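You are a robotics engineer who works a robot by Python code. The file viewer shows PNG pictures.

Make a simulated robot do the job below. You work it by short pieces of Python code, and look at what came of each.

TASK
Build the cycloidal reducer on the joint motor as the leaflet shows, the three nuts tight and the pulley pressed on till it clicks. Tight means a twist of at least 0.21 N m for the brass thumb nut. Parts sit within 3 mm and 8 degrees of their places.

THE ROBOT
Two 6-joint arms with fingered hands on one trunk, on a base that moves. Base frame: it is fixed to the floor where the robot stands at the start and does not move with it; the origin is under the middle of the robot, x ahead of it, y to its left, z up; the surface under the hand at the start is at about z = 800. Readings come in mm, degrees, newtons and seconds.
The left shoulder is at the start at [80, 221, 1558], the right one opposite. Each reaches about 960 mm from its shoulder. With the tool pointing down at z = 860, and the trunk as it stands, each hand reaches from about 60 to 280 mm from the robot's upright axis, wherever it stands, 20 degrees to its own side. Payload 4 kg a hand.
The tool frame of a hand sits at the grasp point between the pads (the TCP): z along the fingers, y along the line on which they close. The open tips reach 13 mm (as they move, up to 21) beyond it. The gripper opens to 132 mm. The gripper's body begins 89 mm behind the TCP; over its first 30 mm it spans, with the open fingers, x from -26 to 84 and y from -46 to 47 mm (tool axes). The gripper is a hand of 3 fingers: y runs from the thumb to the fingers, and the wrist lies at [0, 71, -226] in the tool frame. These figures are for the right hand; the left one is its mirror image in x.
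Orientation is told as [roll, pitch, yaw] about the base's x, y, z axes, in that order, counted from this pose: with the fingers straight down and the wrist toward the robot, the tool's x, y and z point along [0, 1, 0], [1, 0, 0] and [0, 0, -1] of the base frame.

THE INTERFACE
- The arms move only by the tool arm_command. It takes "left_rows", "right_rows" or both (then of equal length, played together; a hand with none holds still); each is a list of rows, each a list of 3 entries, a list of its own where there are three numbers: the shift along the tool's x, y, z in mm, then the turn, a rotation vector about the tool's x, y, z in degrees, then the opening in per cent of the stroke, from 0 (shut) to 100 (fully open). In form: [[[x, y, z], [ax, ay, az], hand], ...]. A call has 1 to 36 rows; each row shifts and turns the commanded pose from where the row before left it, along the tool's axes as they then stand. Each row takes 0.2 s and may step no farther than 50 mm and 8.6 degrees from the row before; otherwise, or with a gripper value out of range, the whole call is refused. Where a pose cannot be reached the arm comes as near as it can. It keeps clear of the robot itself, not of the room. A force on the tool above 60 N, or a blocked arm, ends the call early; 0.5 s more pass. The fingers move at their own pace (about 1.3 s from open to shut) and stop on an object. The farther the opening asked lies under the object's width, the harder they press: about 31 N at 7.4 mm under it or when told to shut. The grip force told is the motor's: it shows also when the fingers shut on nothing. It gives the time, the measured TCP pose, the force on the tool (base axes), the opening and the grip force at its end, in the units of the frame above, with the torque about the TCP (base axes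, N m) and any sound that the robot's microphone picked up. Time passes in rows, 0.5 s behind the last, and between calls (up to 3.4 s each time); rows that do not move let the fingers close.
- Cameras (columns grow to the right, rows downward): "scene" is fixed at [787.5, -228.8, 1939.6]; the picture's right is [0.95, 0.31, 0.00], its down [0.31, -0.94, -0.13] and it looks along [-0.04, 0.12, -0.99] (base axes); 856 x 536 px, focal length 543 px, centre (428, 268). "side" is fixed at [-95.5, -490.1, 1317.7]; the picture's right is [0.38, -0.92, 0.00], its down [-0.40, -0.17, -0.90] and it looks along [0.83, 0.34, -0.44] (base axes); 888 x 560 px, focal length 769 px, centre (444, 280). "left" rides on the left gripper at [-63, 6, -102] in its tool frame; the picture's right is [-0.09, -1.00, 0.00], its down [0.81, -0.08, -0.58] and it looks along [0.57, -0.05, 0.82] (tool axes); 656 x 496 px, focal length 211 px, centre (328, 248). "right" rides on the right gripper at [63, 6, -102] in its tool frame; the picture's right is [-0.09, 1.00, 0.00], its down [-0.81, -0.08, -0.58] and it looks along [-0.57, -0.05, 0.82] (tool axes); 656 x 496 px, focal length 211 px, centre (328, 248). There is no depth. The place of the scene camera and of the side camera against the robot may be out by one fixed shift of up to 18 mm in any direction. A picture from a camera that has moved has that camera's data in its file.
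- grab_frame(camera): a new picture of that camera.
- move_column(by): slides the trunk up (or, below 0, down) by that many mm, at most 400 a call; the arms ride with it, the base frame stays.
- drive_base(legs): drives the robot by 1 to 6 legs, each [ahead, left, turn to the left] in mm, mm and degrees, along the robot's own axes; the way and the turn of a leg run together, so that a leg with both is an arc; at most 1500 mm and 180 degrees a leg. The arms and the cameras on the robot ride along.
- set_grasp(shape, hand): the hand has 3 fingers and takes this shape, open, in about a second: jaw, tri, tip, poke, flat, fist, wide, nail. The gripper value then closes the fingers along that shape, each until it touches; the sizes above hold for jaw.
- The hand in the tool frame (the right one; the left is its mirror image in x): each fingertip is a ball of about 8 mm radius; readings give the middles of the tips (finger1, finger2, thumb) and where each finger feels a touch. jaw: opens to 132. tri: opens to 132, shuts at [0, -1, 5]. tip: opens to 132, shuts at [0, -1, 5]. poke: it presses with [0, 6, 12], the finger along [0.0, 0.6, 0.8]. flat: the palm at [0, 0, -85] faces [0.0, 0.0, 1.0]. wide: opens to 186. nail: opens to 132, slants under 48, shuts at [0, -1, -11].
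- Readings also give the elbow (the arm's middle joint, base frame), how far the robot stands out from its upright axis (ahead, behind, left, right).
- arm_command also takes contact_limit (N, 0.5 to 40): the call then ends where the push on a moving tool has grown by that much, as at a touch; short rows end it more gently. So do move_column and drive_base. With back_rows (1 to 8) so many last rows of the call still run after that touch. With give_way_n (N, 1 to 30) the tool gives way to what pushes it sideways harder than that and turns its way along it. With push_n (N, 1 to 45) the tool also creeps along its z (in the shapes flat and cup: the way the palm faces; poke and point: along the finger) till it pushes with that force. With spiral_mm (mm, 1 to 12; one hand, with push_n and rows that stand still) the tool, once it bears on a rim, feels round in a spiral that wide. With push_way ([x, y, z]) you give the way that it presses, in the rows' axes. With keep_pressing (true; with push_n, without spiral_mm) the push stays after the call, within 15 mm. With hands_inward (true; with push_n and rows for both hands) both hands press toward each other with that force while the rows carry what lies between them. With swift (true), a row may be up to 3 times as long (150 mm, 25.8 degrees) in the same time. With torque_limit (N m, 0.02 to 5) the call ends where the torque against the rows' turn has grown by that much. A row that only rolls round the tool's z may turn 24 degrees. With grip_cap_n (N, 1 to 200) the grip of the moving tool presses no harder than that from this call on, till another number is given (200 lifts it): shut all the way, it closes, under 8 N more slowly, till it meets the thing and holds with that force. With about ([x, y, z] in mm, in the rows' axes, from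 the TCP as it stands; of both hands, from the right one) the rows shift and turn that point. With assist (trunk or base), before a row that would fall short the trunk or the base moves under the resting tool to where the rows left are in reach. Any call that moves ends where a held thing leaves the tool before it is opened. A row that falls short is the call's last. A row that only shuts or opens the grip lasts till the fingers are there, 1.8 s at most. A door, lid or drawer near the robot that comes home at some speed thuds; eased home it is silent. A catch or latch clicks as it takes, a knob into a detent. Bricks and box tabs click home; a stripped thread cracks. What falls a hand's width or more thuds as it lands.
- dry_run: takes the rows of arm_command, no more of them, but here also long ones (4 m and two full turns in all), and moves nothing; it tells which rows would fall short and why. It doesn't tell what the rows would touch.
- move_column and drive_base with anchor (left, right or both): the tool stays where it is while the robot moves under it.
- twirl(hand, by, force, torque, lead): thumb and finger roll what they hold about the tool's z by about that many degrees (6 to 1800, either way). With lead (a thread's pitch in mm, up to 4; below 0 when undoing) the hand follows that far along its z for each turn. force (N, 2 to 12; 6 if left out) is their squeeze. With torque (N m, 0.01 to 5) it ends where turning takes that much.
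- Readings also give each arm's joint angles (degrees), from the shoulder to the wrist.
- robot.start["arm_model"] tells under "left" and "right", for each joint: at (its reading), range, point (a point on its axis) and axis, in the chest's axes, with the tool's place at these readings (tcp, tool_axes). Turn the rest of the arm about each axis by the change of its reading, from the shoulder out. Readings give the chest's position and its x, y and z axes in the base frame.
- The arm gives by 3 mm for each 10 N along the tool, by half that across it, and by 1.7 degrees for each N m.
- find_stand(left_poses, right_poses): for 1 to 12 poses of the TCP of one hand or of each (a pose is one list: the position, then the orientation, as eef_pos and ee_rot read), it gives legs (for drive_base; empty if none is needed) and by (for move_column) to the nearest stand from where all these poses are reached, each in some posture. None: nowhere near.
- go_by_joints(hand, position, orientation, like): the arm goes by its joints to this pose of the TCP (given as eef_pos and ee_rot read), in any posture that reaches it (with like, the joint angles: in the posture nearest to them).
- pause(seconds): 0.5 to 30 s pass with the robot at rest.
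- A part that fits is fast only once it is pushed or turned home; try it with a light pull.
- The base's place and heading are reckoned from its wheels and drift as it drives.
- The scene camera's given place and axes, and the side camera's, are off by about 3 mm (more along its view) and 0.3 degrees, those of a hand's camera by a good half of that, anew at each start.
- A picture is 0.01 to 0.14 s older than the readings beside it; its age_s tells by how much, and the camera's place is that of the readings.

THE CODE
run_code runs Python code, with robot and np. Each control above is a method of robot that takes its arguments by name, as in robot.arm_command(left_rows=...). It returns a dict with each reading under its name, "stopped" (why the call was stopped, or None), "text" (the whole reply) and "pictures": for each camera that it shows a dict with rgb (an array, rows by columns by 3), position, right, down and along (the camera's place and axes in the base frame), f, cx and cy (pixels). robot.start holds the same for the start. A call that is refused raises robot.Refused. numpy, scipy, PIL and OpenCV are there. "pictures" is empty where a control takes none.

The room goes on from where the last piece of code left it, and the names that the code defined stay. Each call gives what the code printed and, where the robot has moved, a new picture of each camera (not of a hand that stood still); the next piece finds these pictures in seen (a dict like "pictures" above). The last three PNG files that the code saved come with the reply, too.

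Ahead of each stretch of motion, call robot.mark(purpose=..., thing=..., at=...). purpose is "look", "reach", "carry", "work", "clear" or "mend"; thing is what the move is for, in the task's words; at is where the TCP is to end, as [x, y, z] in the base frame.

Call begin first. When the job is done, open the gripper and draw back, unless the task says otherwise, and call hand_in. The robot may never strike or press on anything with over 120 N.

Request:
begin()

```text
The code runs in /workdir/runs/start0.
time_s: 0.0
left_eef_pos: [637.4, 246.8, 983.8]
left_ee_rot: [0.0, 0.2, 0.0]
left_ft_force: [0.2, -0.4, -0.5]
left_wrist_torque: [0.0, 0.0, 0.03]
left_finger_gap: 131.9
left_gripper_force: 0.0
left_shape: jaw
left_fingertips: [[-11.6, 74.3, 5.7], [11.5, 74.3, 4.7], [-0.6, -75.4, 3.5]]
left_joint angles: [2.3, 47.3, 0.0, 28.8, -1.7, -116.0, -2.5]
left_elbow: [382.1, 233.2, 1331.7]
right_eef_pos: [600.1, -220.7, 941.9]
right_ee_rot: [0.0, 0.2, 0.0]
right_ft_force: [0.7, 0.1, 0.0]
right_wrist_torque: [0.01, -0.01, 0.01]
right_finger_gap: 131.9
right_gripper_force: 0.1
right_shape: jaw
right_fingertips: [[11.7, 74.8, 4.7], [-11.7, 74.1, 4.9], [0.8, -75.1, 3.5]]
right_joint angles: [0.0, 38.7, 0.0, 37.4, 0.0, -116.0, 0.0]
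right_elbow: [344.8, -223.4, 1289.7]
trunk travel left (down, up): [-811.0, 29.0]
robot x, y, heading: [-1.3, 2.4, -0.0]
stands out: [764.0, 290.0, 295.0, 292.0]
chest position: [5.4, 0.2, 1558.5]
chest axes: [[1.0, 0.0, -0.0037], [0.0, 1.0, -0.0001], [0.0037, 0.0001, 1.0]]
at 0 s; pictures: scene, right, left, side
```

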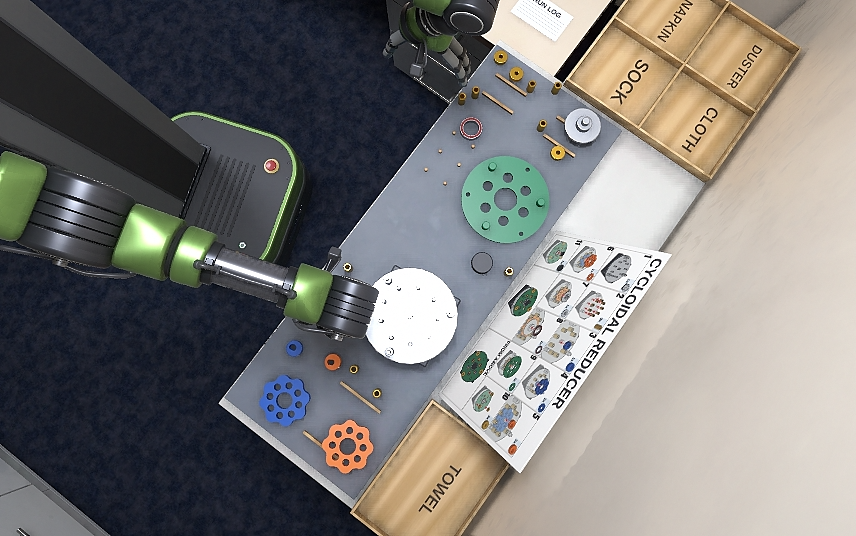

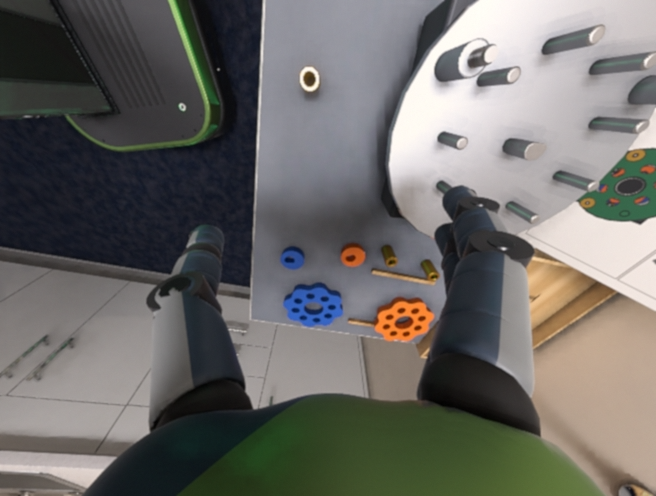

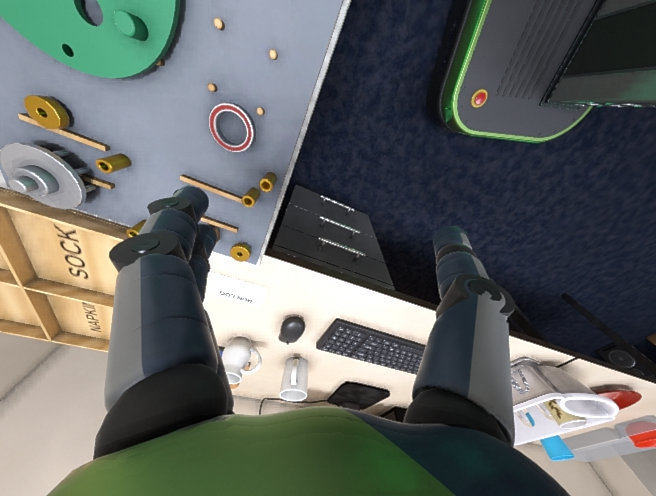

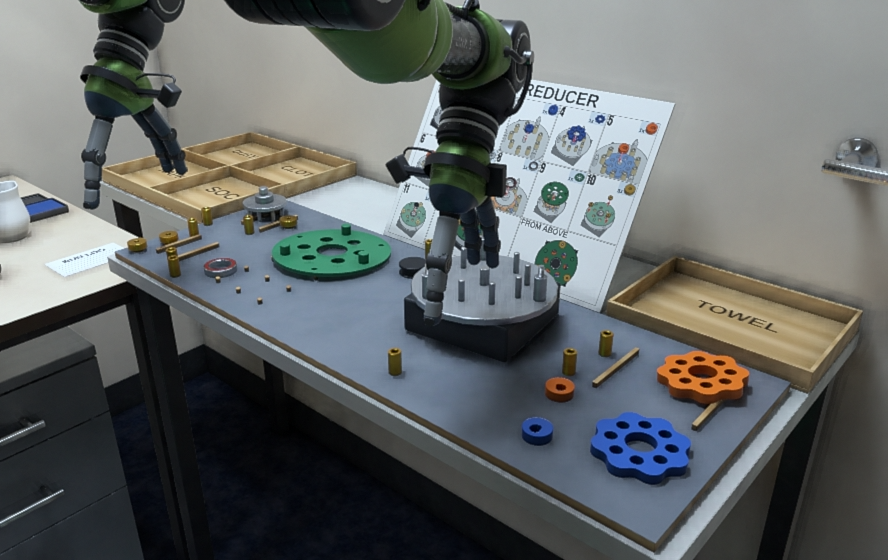

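```python
from PIL import Image
import numpy as np, cv2
P=robot.start['pictures']
for k,v in P.items():
    print(k,{a:(b if a!='rgb' else b.shape) for a,b in v.items()})
print([k for k in robot.start.keys()])
print(robot.start['arm_model'])
def crop(pic,box,s,name,rot=0):
    im=Image.fromarray(pic['rgb']).crop(box)
    im=im.resize((int(im.width*s),int(im.height*s)),Image.LANCZOS)
    if rot: im=im.rotate(rot,expand=True,resample=Image.BICUBIC)
    im.save(name)
crop(P['scene'],(420,220,680,480),5,'a.png',rot=118)
crop(P['side'],(380,60,690,320),4.5,'b.png')
crop(P['scene'],(400,30,640,290),5,'c.png')
```

```text
scene {'position': array([ 787.5, -228.8, 1939.6]), 'right': array([0.9502, 0.3116, 0.    ]), 'down': array([ 0.309 , -0.9425, -0.1274]), 'along': array([-0.0397,  0.1211, -0.9918]), 'f': 543.1, 'cx': 428.0, 'cy': 268.0, 'age_s': 0.092, 'rgb': (536, 856, 3)}
right {'position': array([ 607. , -156.7, 1045.5]), 'right': array([ 0.9957, -0.0929, -0.0015]), 'down': array([-0.0752, -0.815 ,  0.5746]), 'along': array([-0.0546, -0.572 , -0.8184]), 'f': 210.8, 'cx': 328.0, 'cy': 248.0, 'age_s': 0.117, 'rgb': (496, 656, 3)}
left {'position': array([ 642.4,  184. , 1086.9]), 'right': array([-0.9958, -0.0918,  0.0027]), 'down': array([-0.0735,  0.8137,  0.5766]), 'along': array([-0.0551,  0.5739, -0.8171]), 'f': 210.8, 'cx': 328.0, 'cy': 248.0, 'age_s': 0.112, 'rgb': (496, 656, 3)}
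side {'position': array([ -95.5, -490.1, 1317.7]), 'right': array([ 0.3819, -0.9242,  0.    ]), 'down': array([-0.4038, -0.1669, -0.8995]), 'along': array([ 0.8313,  0.3435, -0.437 ]), 'f': 769.3, 'cx': 444.0, 'cy': 280.0, 'age_s': 0.119, 'rgb': (560, 888, 3)}
['stopped', 'text', 'time_s', 'left_eef_pos', 'left_ee_rot', 'left_ft_force', 'left_wrist_torque', 'left_finger_gap', 'left_gripper_force', 'left_shape', 'left_fingertips', 'left_joint angles', 'left_elbow', 'right_eef_pos', 'right_ee_rot', 'right_ft_force', 'right_wrist_torque', 'right_finger_gap', 'right_gripper_force', 'right_shape', 'right_fingertips', 'right_joint angles', 'right_elbow', 'trunk travel left (down, up)', 'robot x, y, heading', 'stands out', 'chest position', 'chest axes', 'pictures', 'arm_model']
{'left': {'at': [2.31, 47.29, 0.0, 28.82, -1.65, -116.05, -2.5], 'range': [[-107.0, 107.0], [-66.0, 124.0], [0.0, 0.0], [2.0, 147.0], [-164.0, 164.0], [-115.0, 115.0], [-172.0, 172.0]], 'point': [[73.8, 220.7, 104.0], [74.2, 220.7, 0.4], [157.0, 224.1, -75.6], [376.0, 232.9, -224.9], [473.3, 236.8, -287.7], [699.1, 246.0, -342.7], [654.3, 246.0, -396.5]], 'axis': [[-0.0037, -0.0001, 1.0], [0.0404, -0.9992, 0.0001], [0.0, 0.0, 0.0], [0.0404, -0.9992, 0.0001], [-0.9708, -0.0392, 0.2365], [0.0336, -0.999, -0.0279], [0.6396, 0.0, 0.7687]], 'slides': [False, False, False, False, False, False, False], 'tcp': [629.3, 246.0, -568.6], 'tool_axes': [[0.0, 1.0, 0.0], [1.0, 0.0, 0.0042], [0.0042, 0.0, -1.0]]}, 'right': {'at': [0.0, 38.71, 0.0, 37.43, 0.0, -115.99, 0.0], 'range': [[-107.0, 107.0], [-66.0, 124.0], [0.0, 0.0], [2.0, 147.0], [-164.0, 164.0], [-115.0, 115.0], [-172.0, 172.0]], 'point': [[73.8, -220.9, 104.0], [74.2, -220.9, 0.4], [144.8, -220.9, -87.1], [339.3, -220.9, -267.5], [436.7, -220.9, -330.2],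 [662.7, -220.9, -385.1], [618.0, -220.9, -439.0]], 'axis': [[0.0037, 0.0001, -1.0], [0.0, -1.0, -0.0001], [0.0, 0.0, 0.0], [0.0, -1.0, -0.0001], [0.9718, 0.0, -0.2359], [0.0, -1.0, 0.0], [-0.638, 0.0, -0.7701]], 'slides': [False, False, False, False, False, False, False], 'tcp': [593.4, -220.9, -611.1], 'tool_axes': [[0.0, 1.0, 0.0], [1.0, 0.0, 0.0063], [0.0063, 0.0, -1.0]]}}
at 0 s; pictures: a.png, b.png, c.png
```

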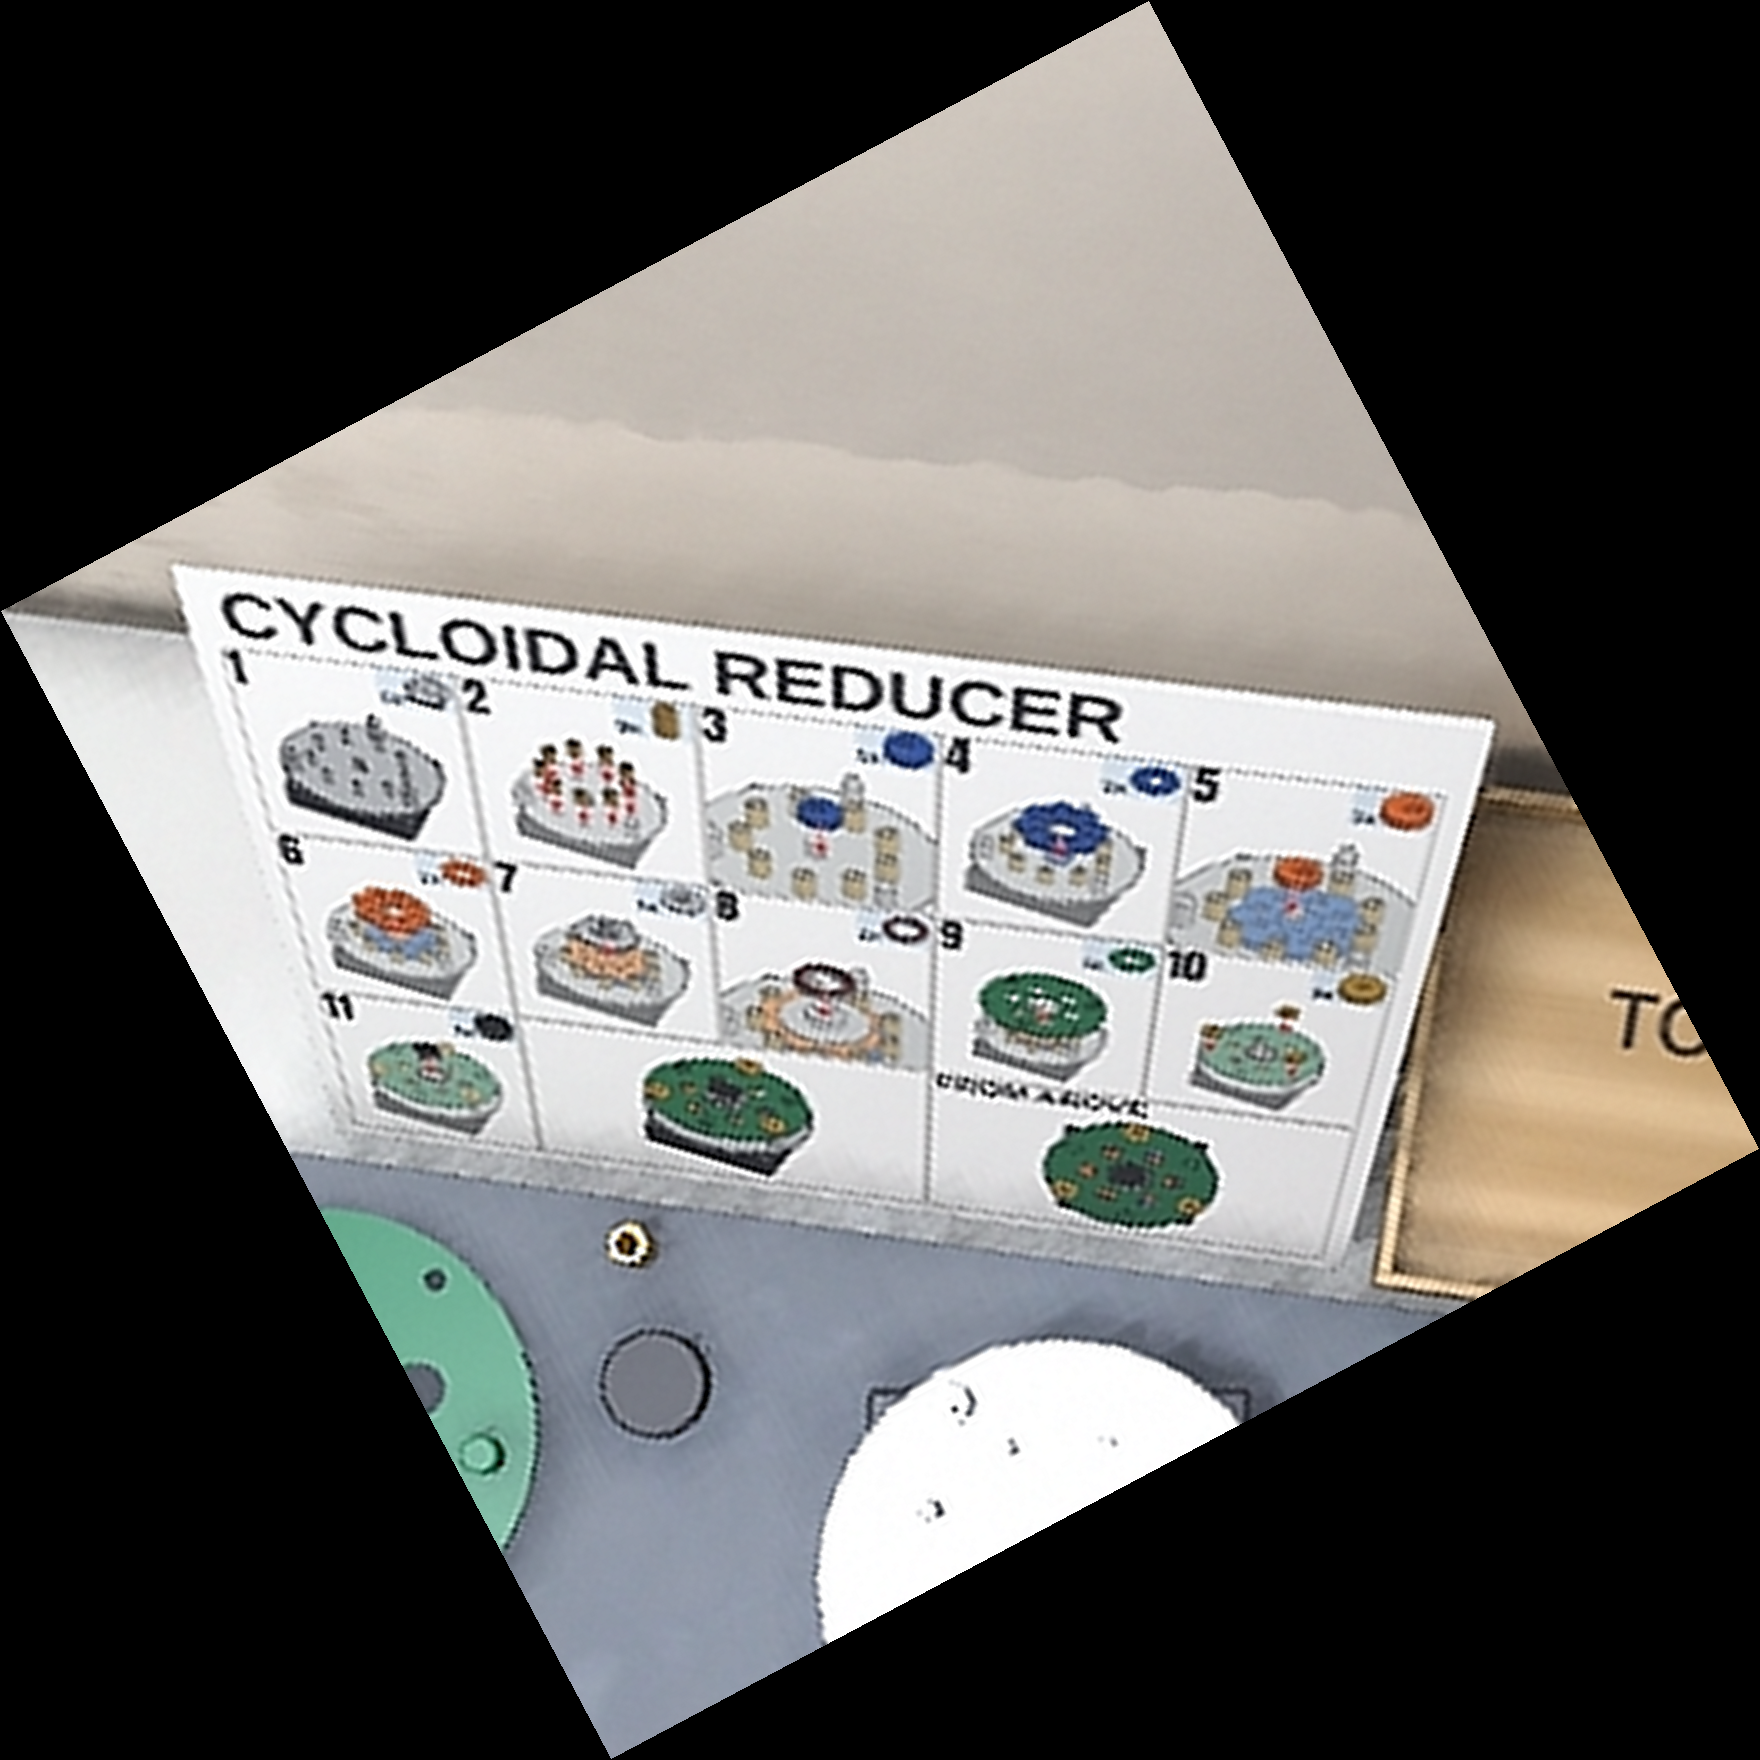

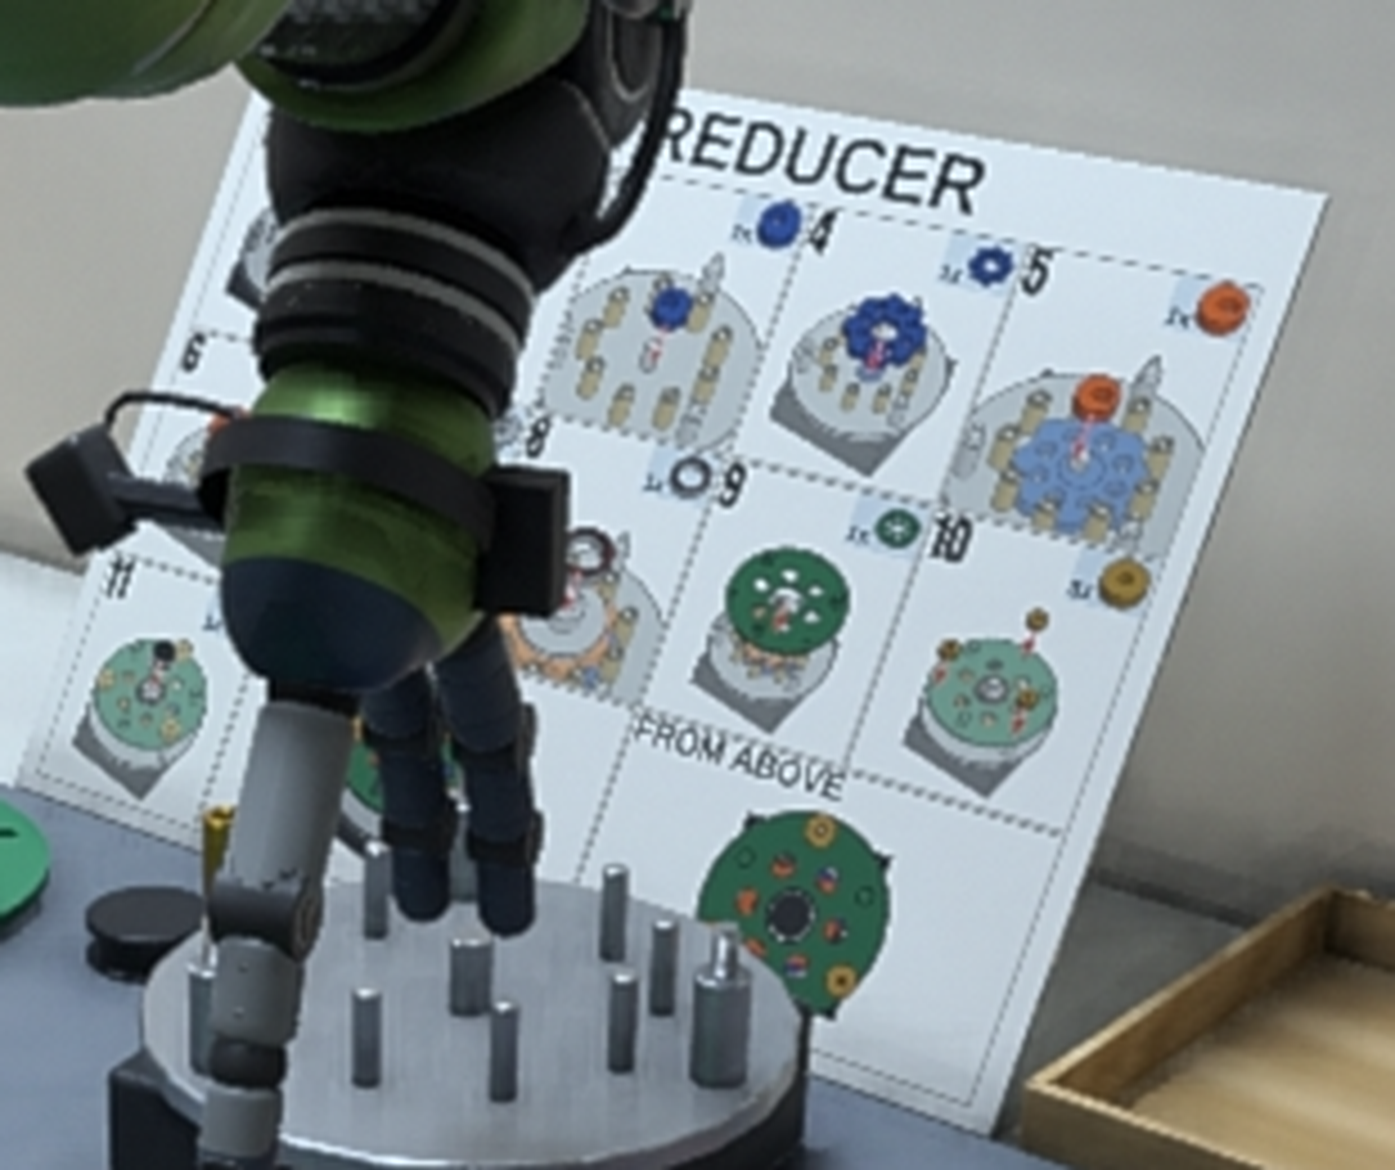

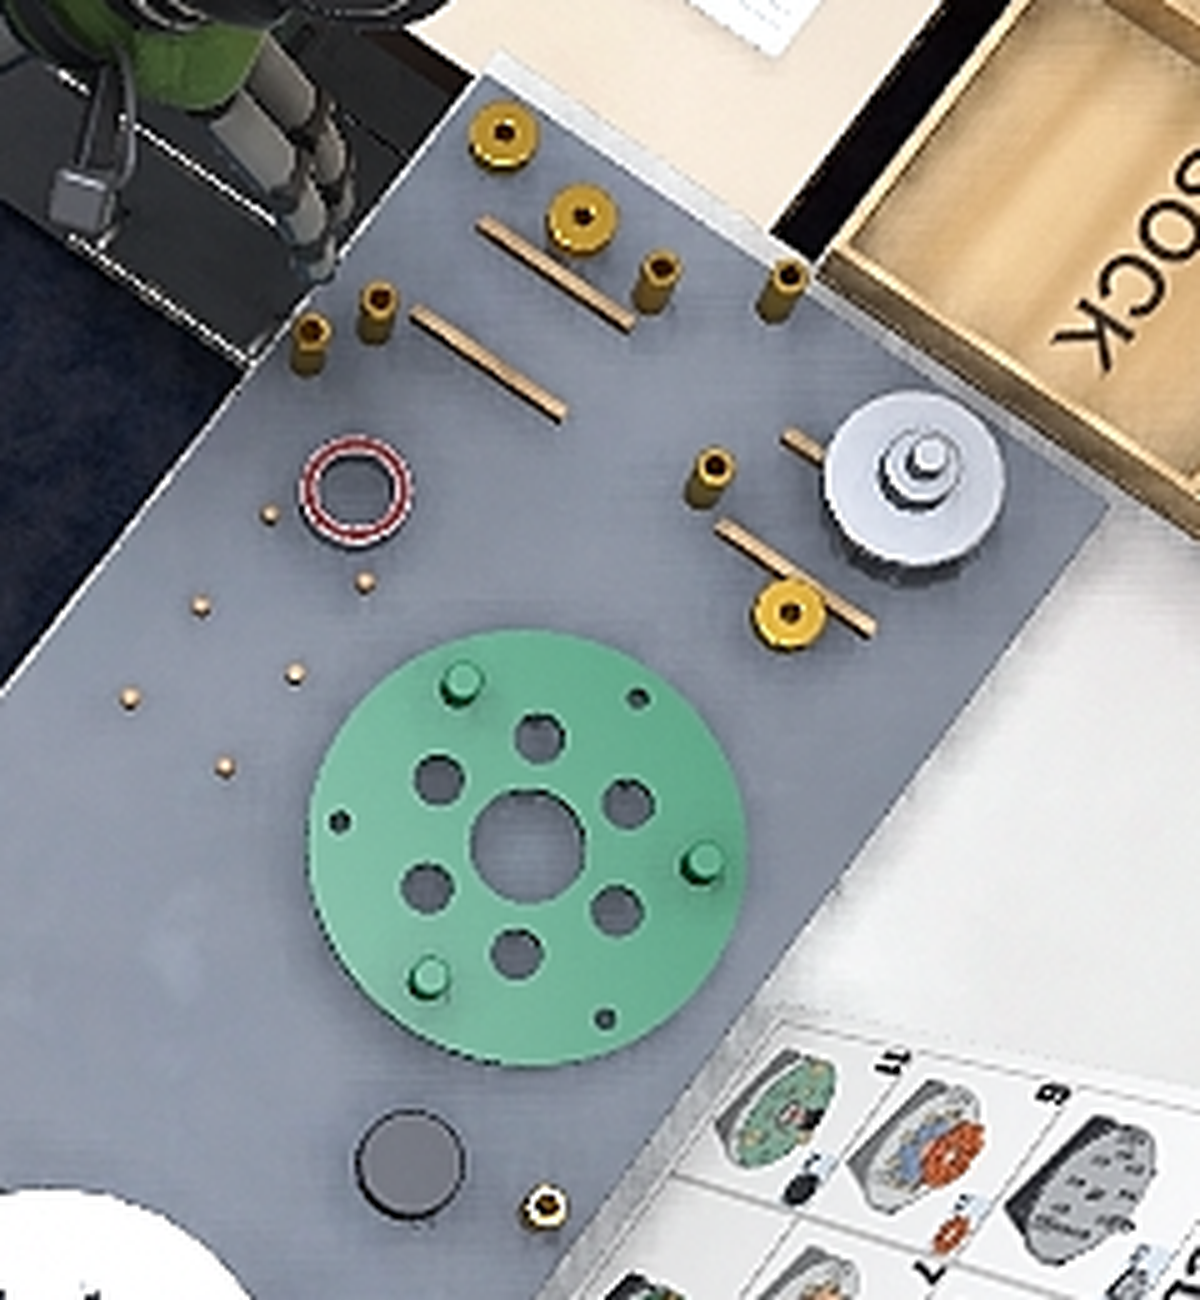

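```python
def avg(cam,n=6):
    ps=[robot.grab_frame(camera=cam) for i in range(n)]
    ps=[(p['pictures'][cam] if 'pictures' in p else p) for p in ps]
    q=dict(ps[-1]); q['rgb']=np.clip(np.mean([p['rgb'].astype(float) for p in ps],0),0,255).astype(np.uint8)
    return q
r=robot.grab_frame(camera='scene'); print(r.keys()); print(r['text'])
A0={c:avg(c) for c in ['scene','side','left','right']}
crop(A0['scene'],(240,240,480,490),5.5,'a.png')
crop(A0['side'],(100,170,450,390),4.5,'b.png')
crop(A0['side'],(380,230,780,500),4,'c.png')
```

```text
dict_keys(['stopped', 'text', 'taken', 'pictures'])
taken
at 0 s; pictures: a.png, b.png, c.png
```

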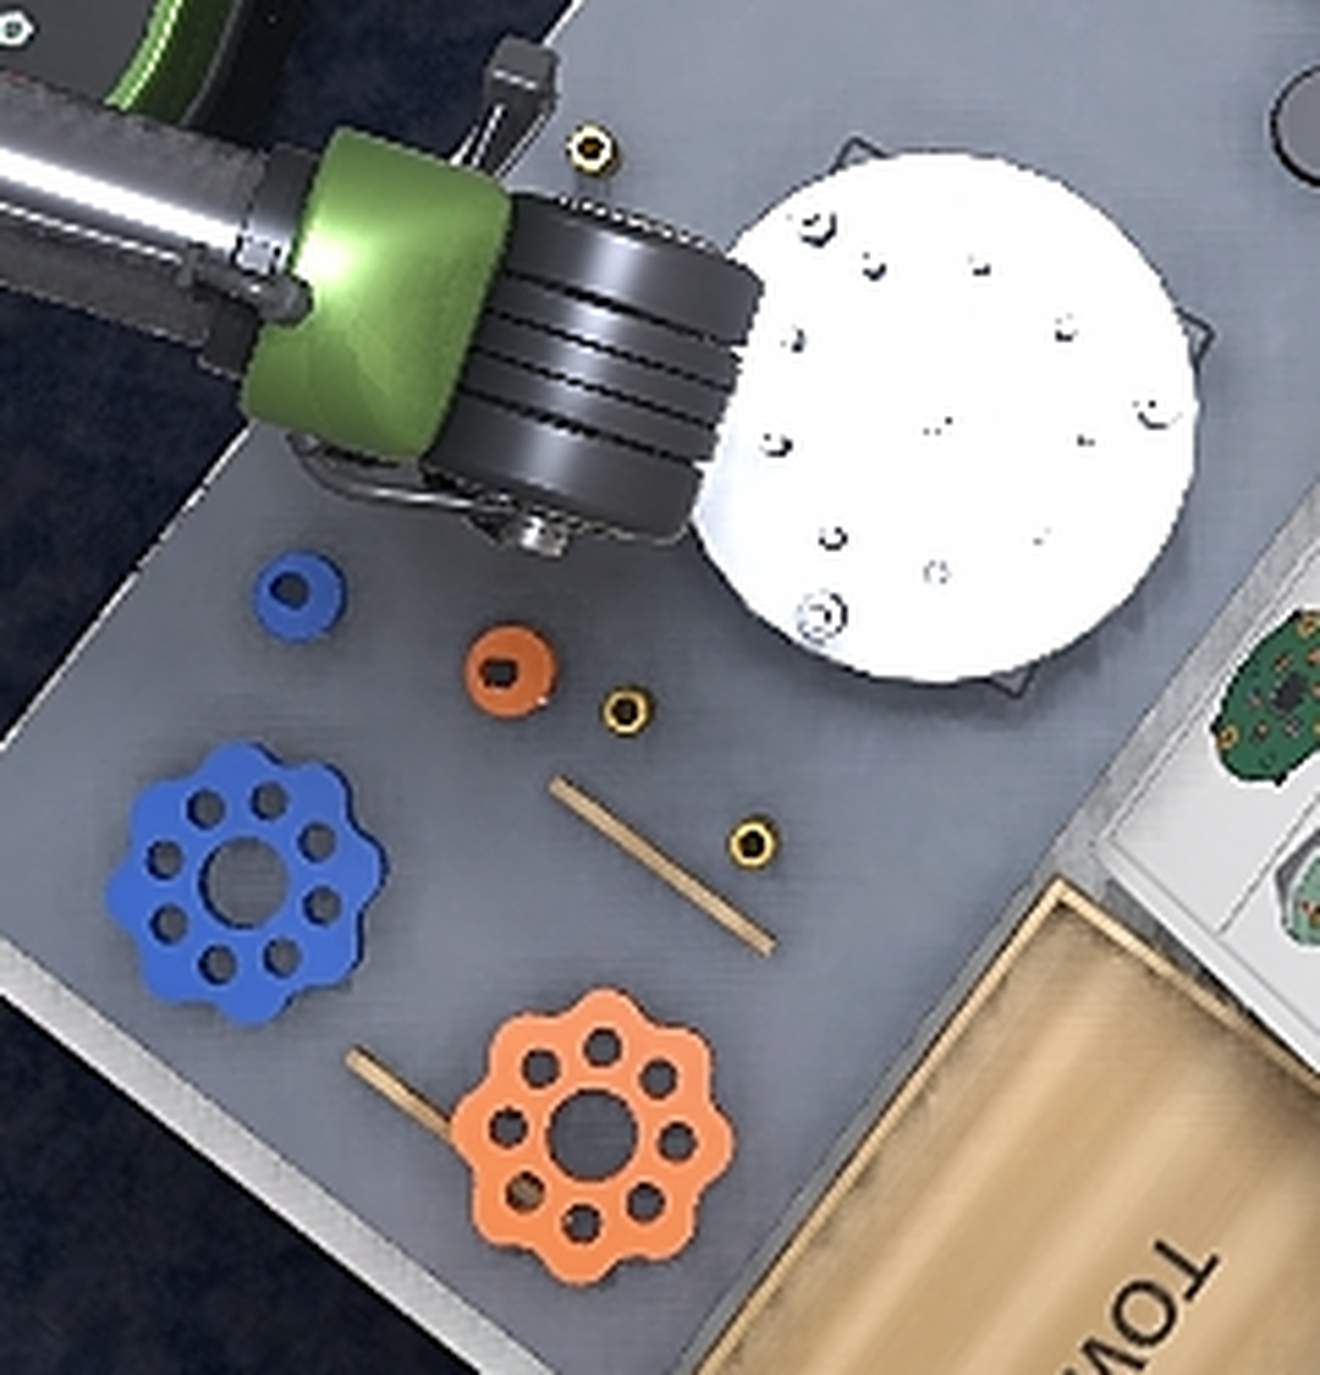

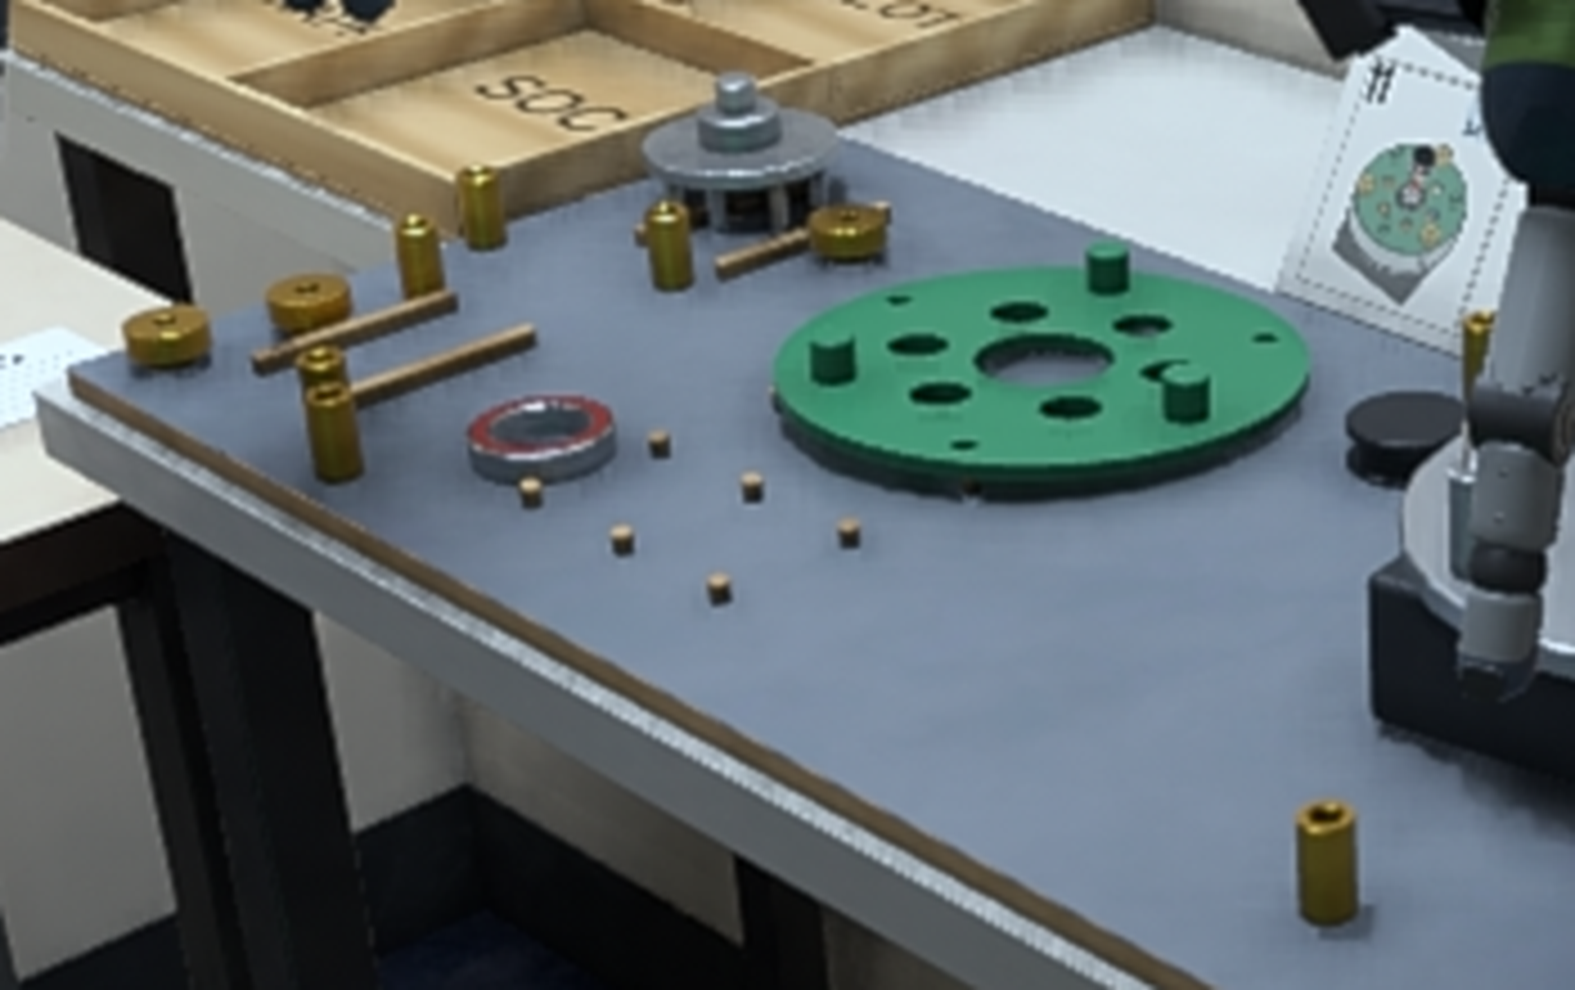

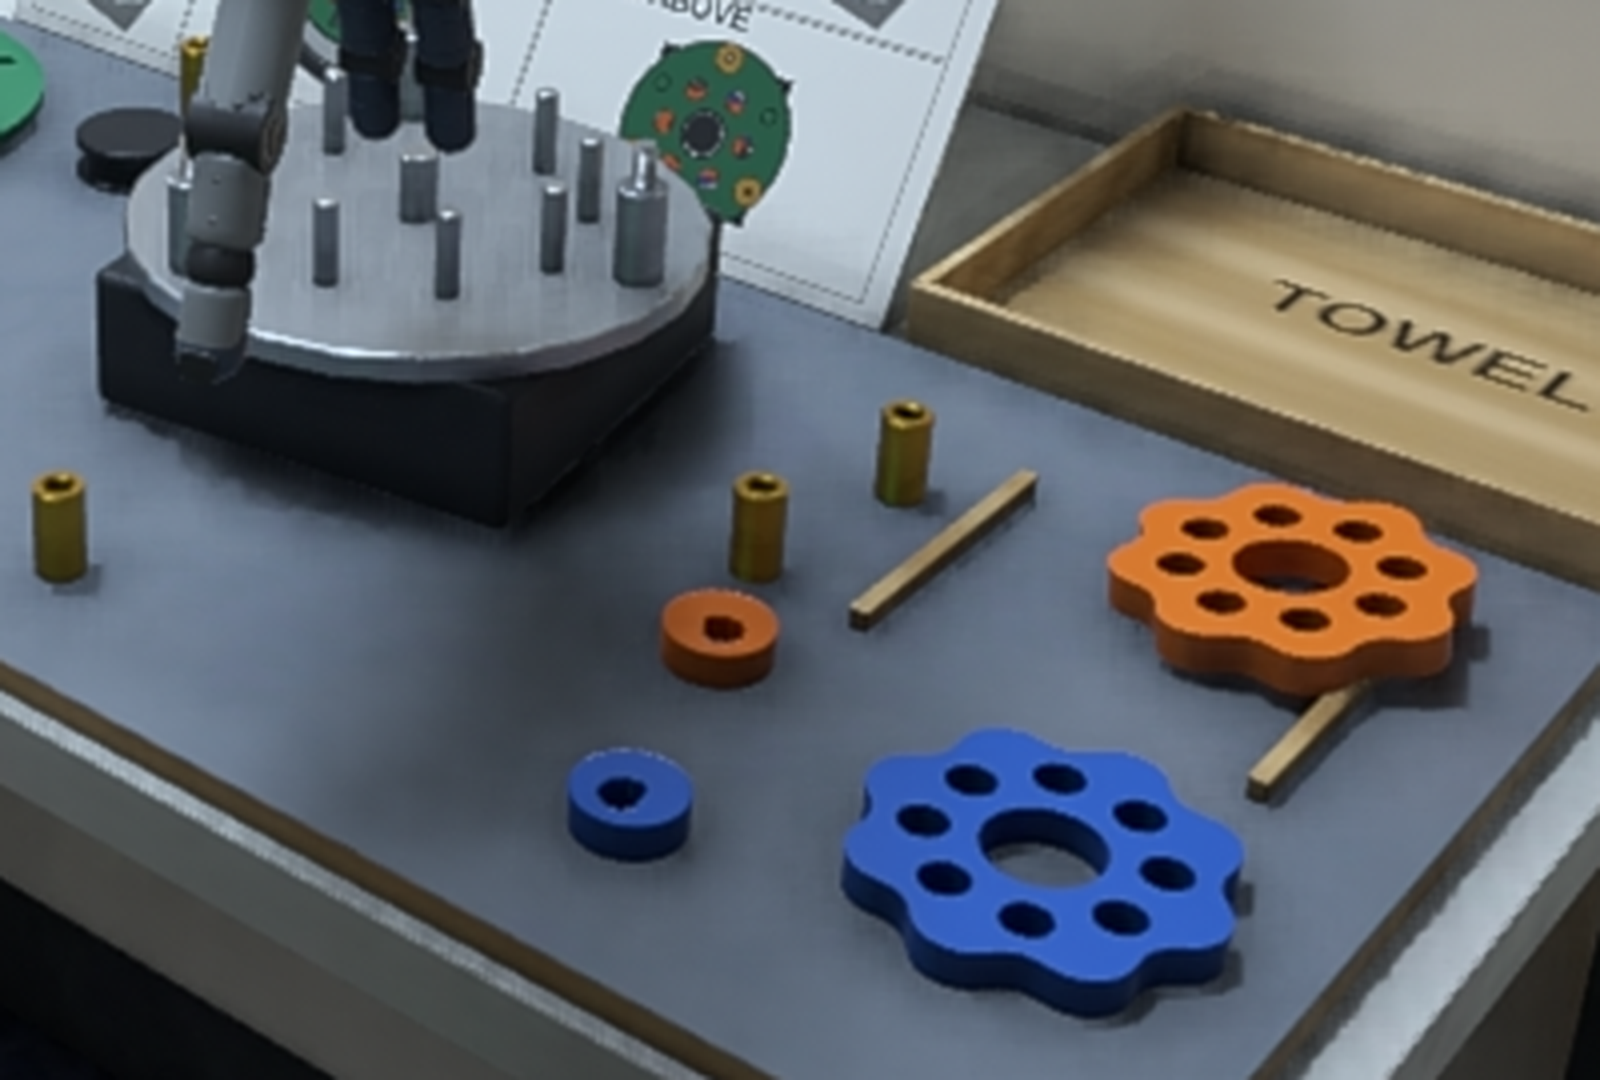

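```python
crop(A0['right'],(380,0,656,260),5.5,'a.png')
crop(A0['right'],(250,40,470,360),5,'b.png')
crop(A0['left'],(0,0,300,280),5,'c.png')
```

```text
at 0 s; pictures: a.png, b.png, c.png
```

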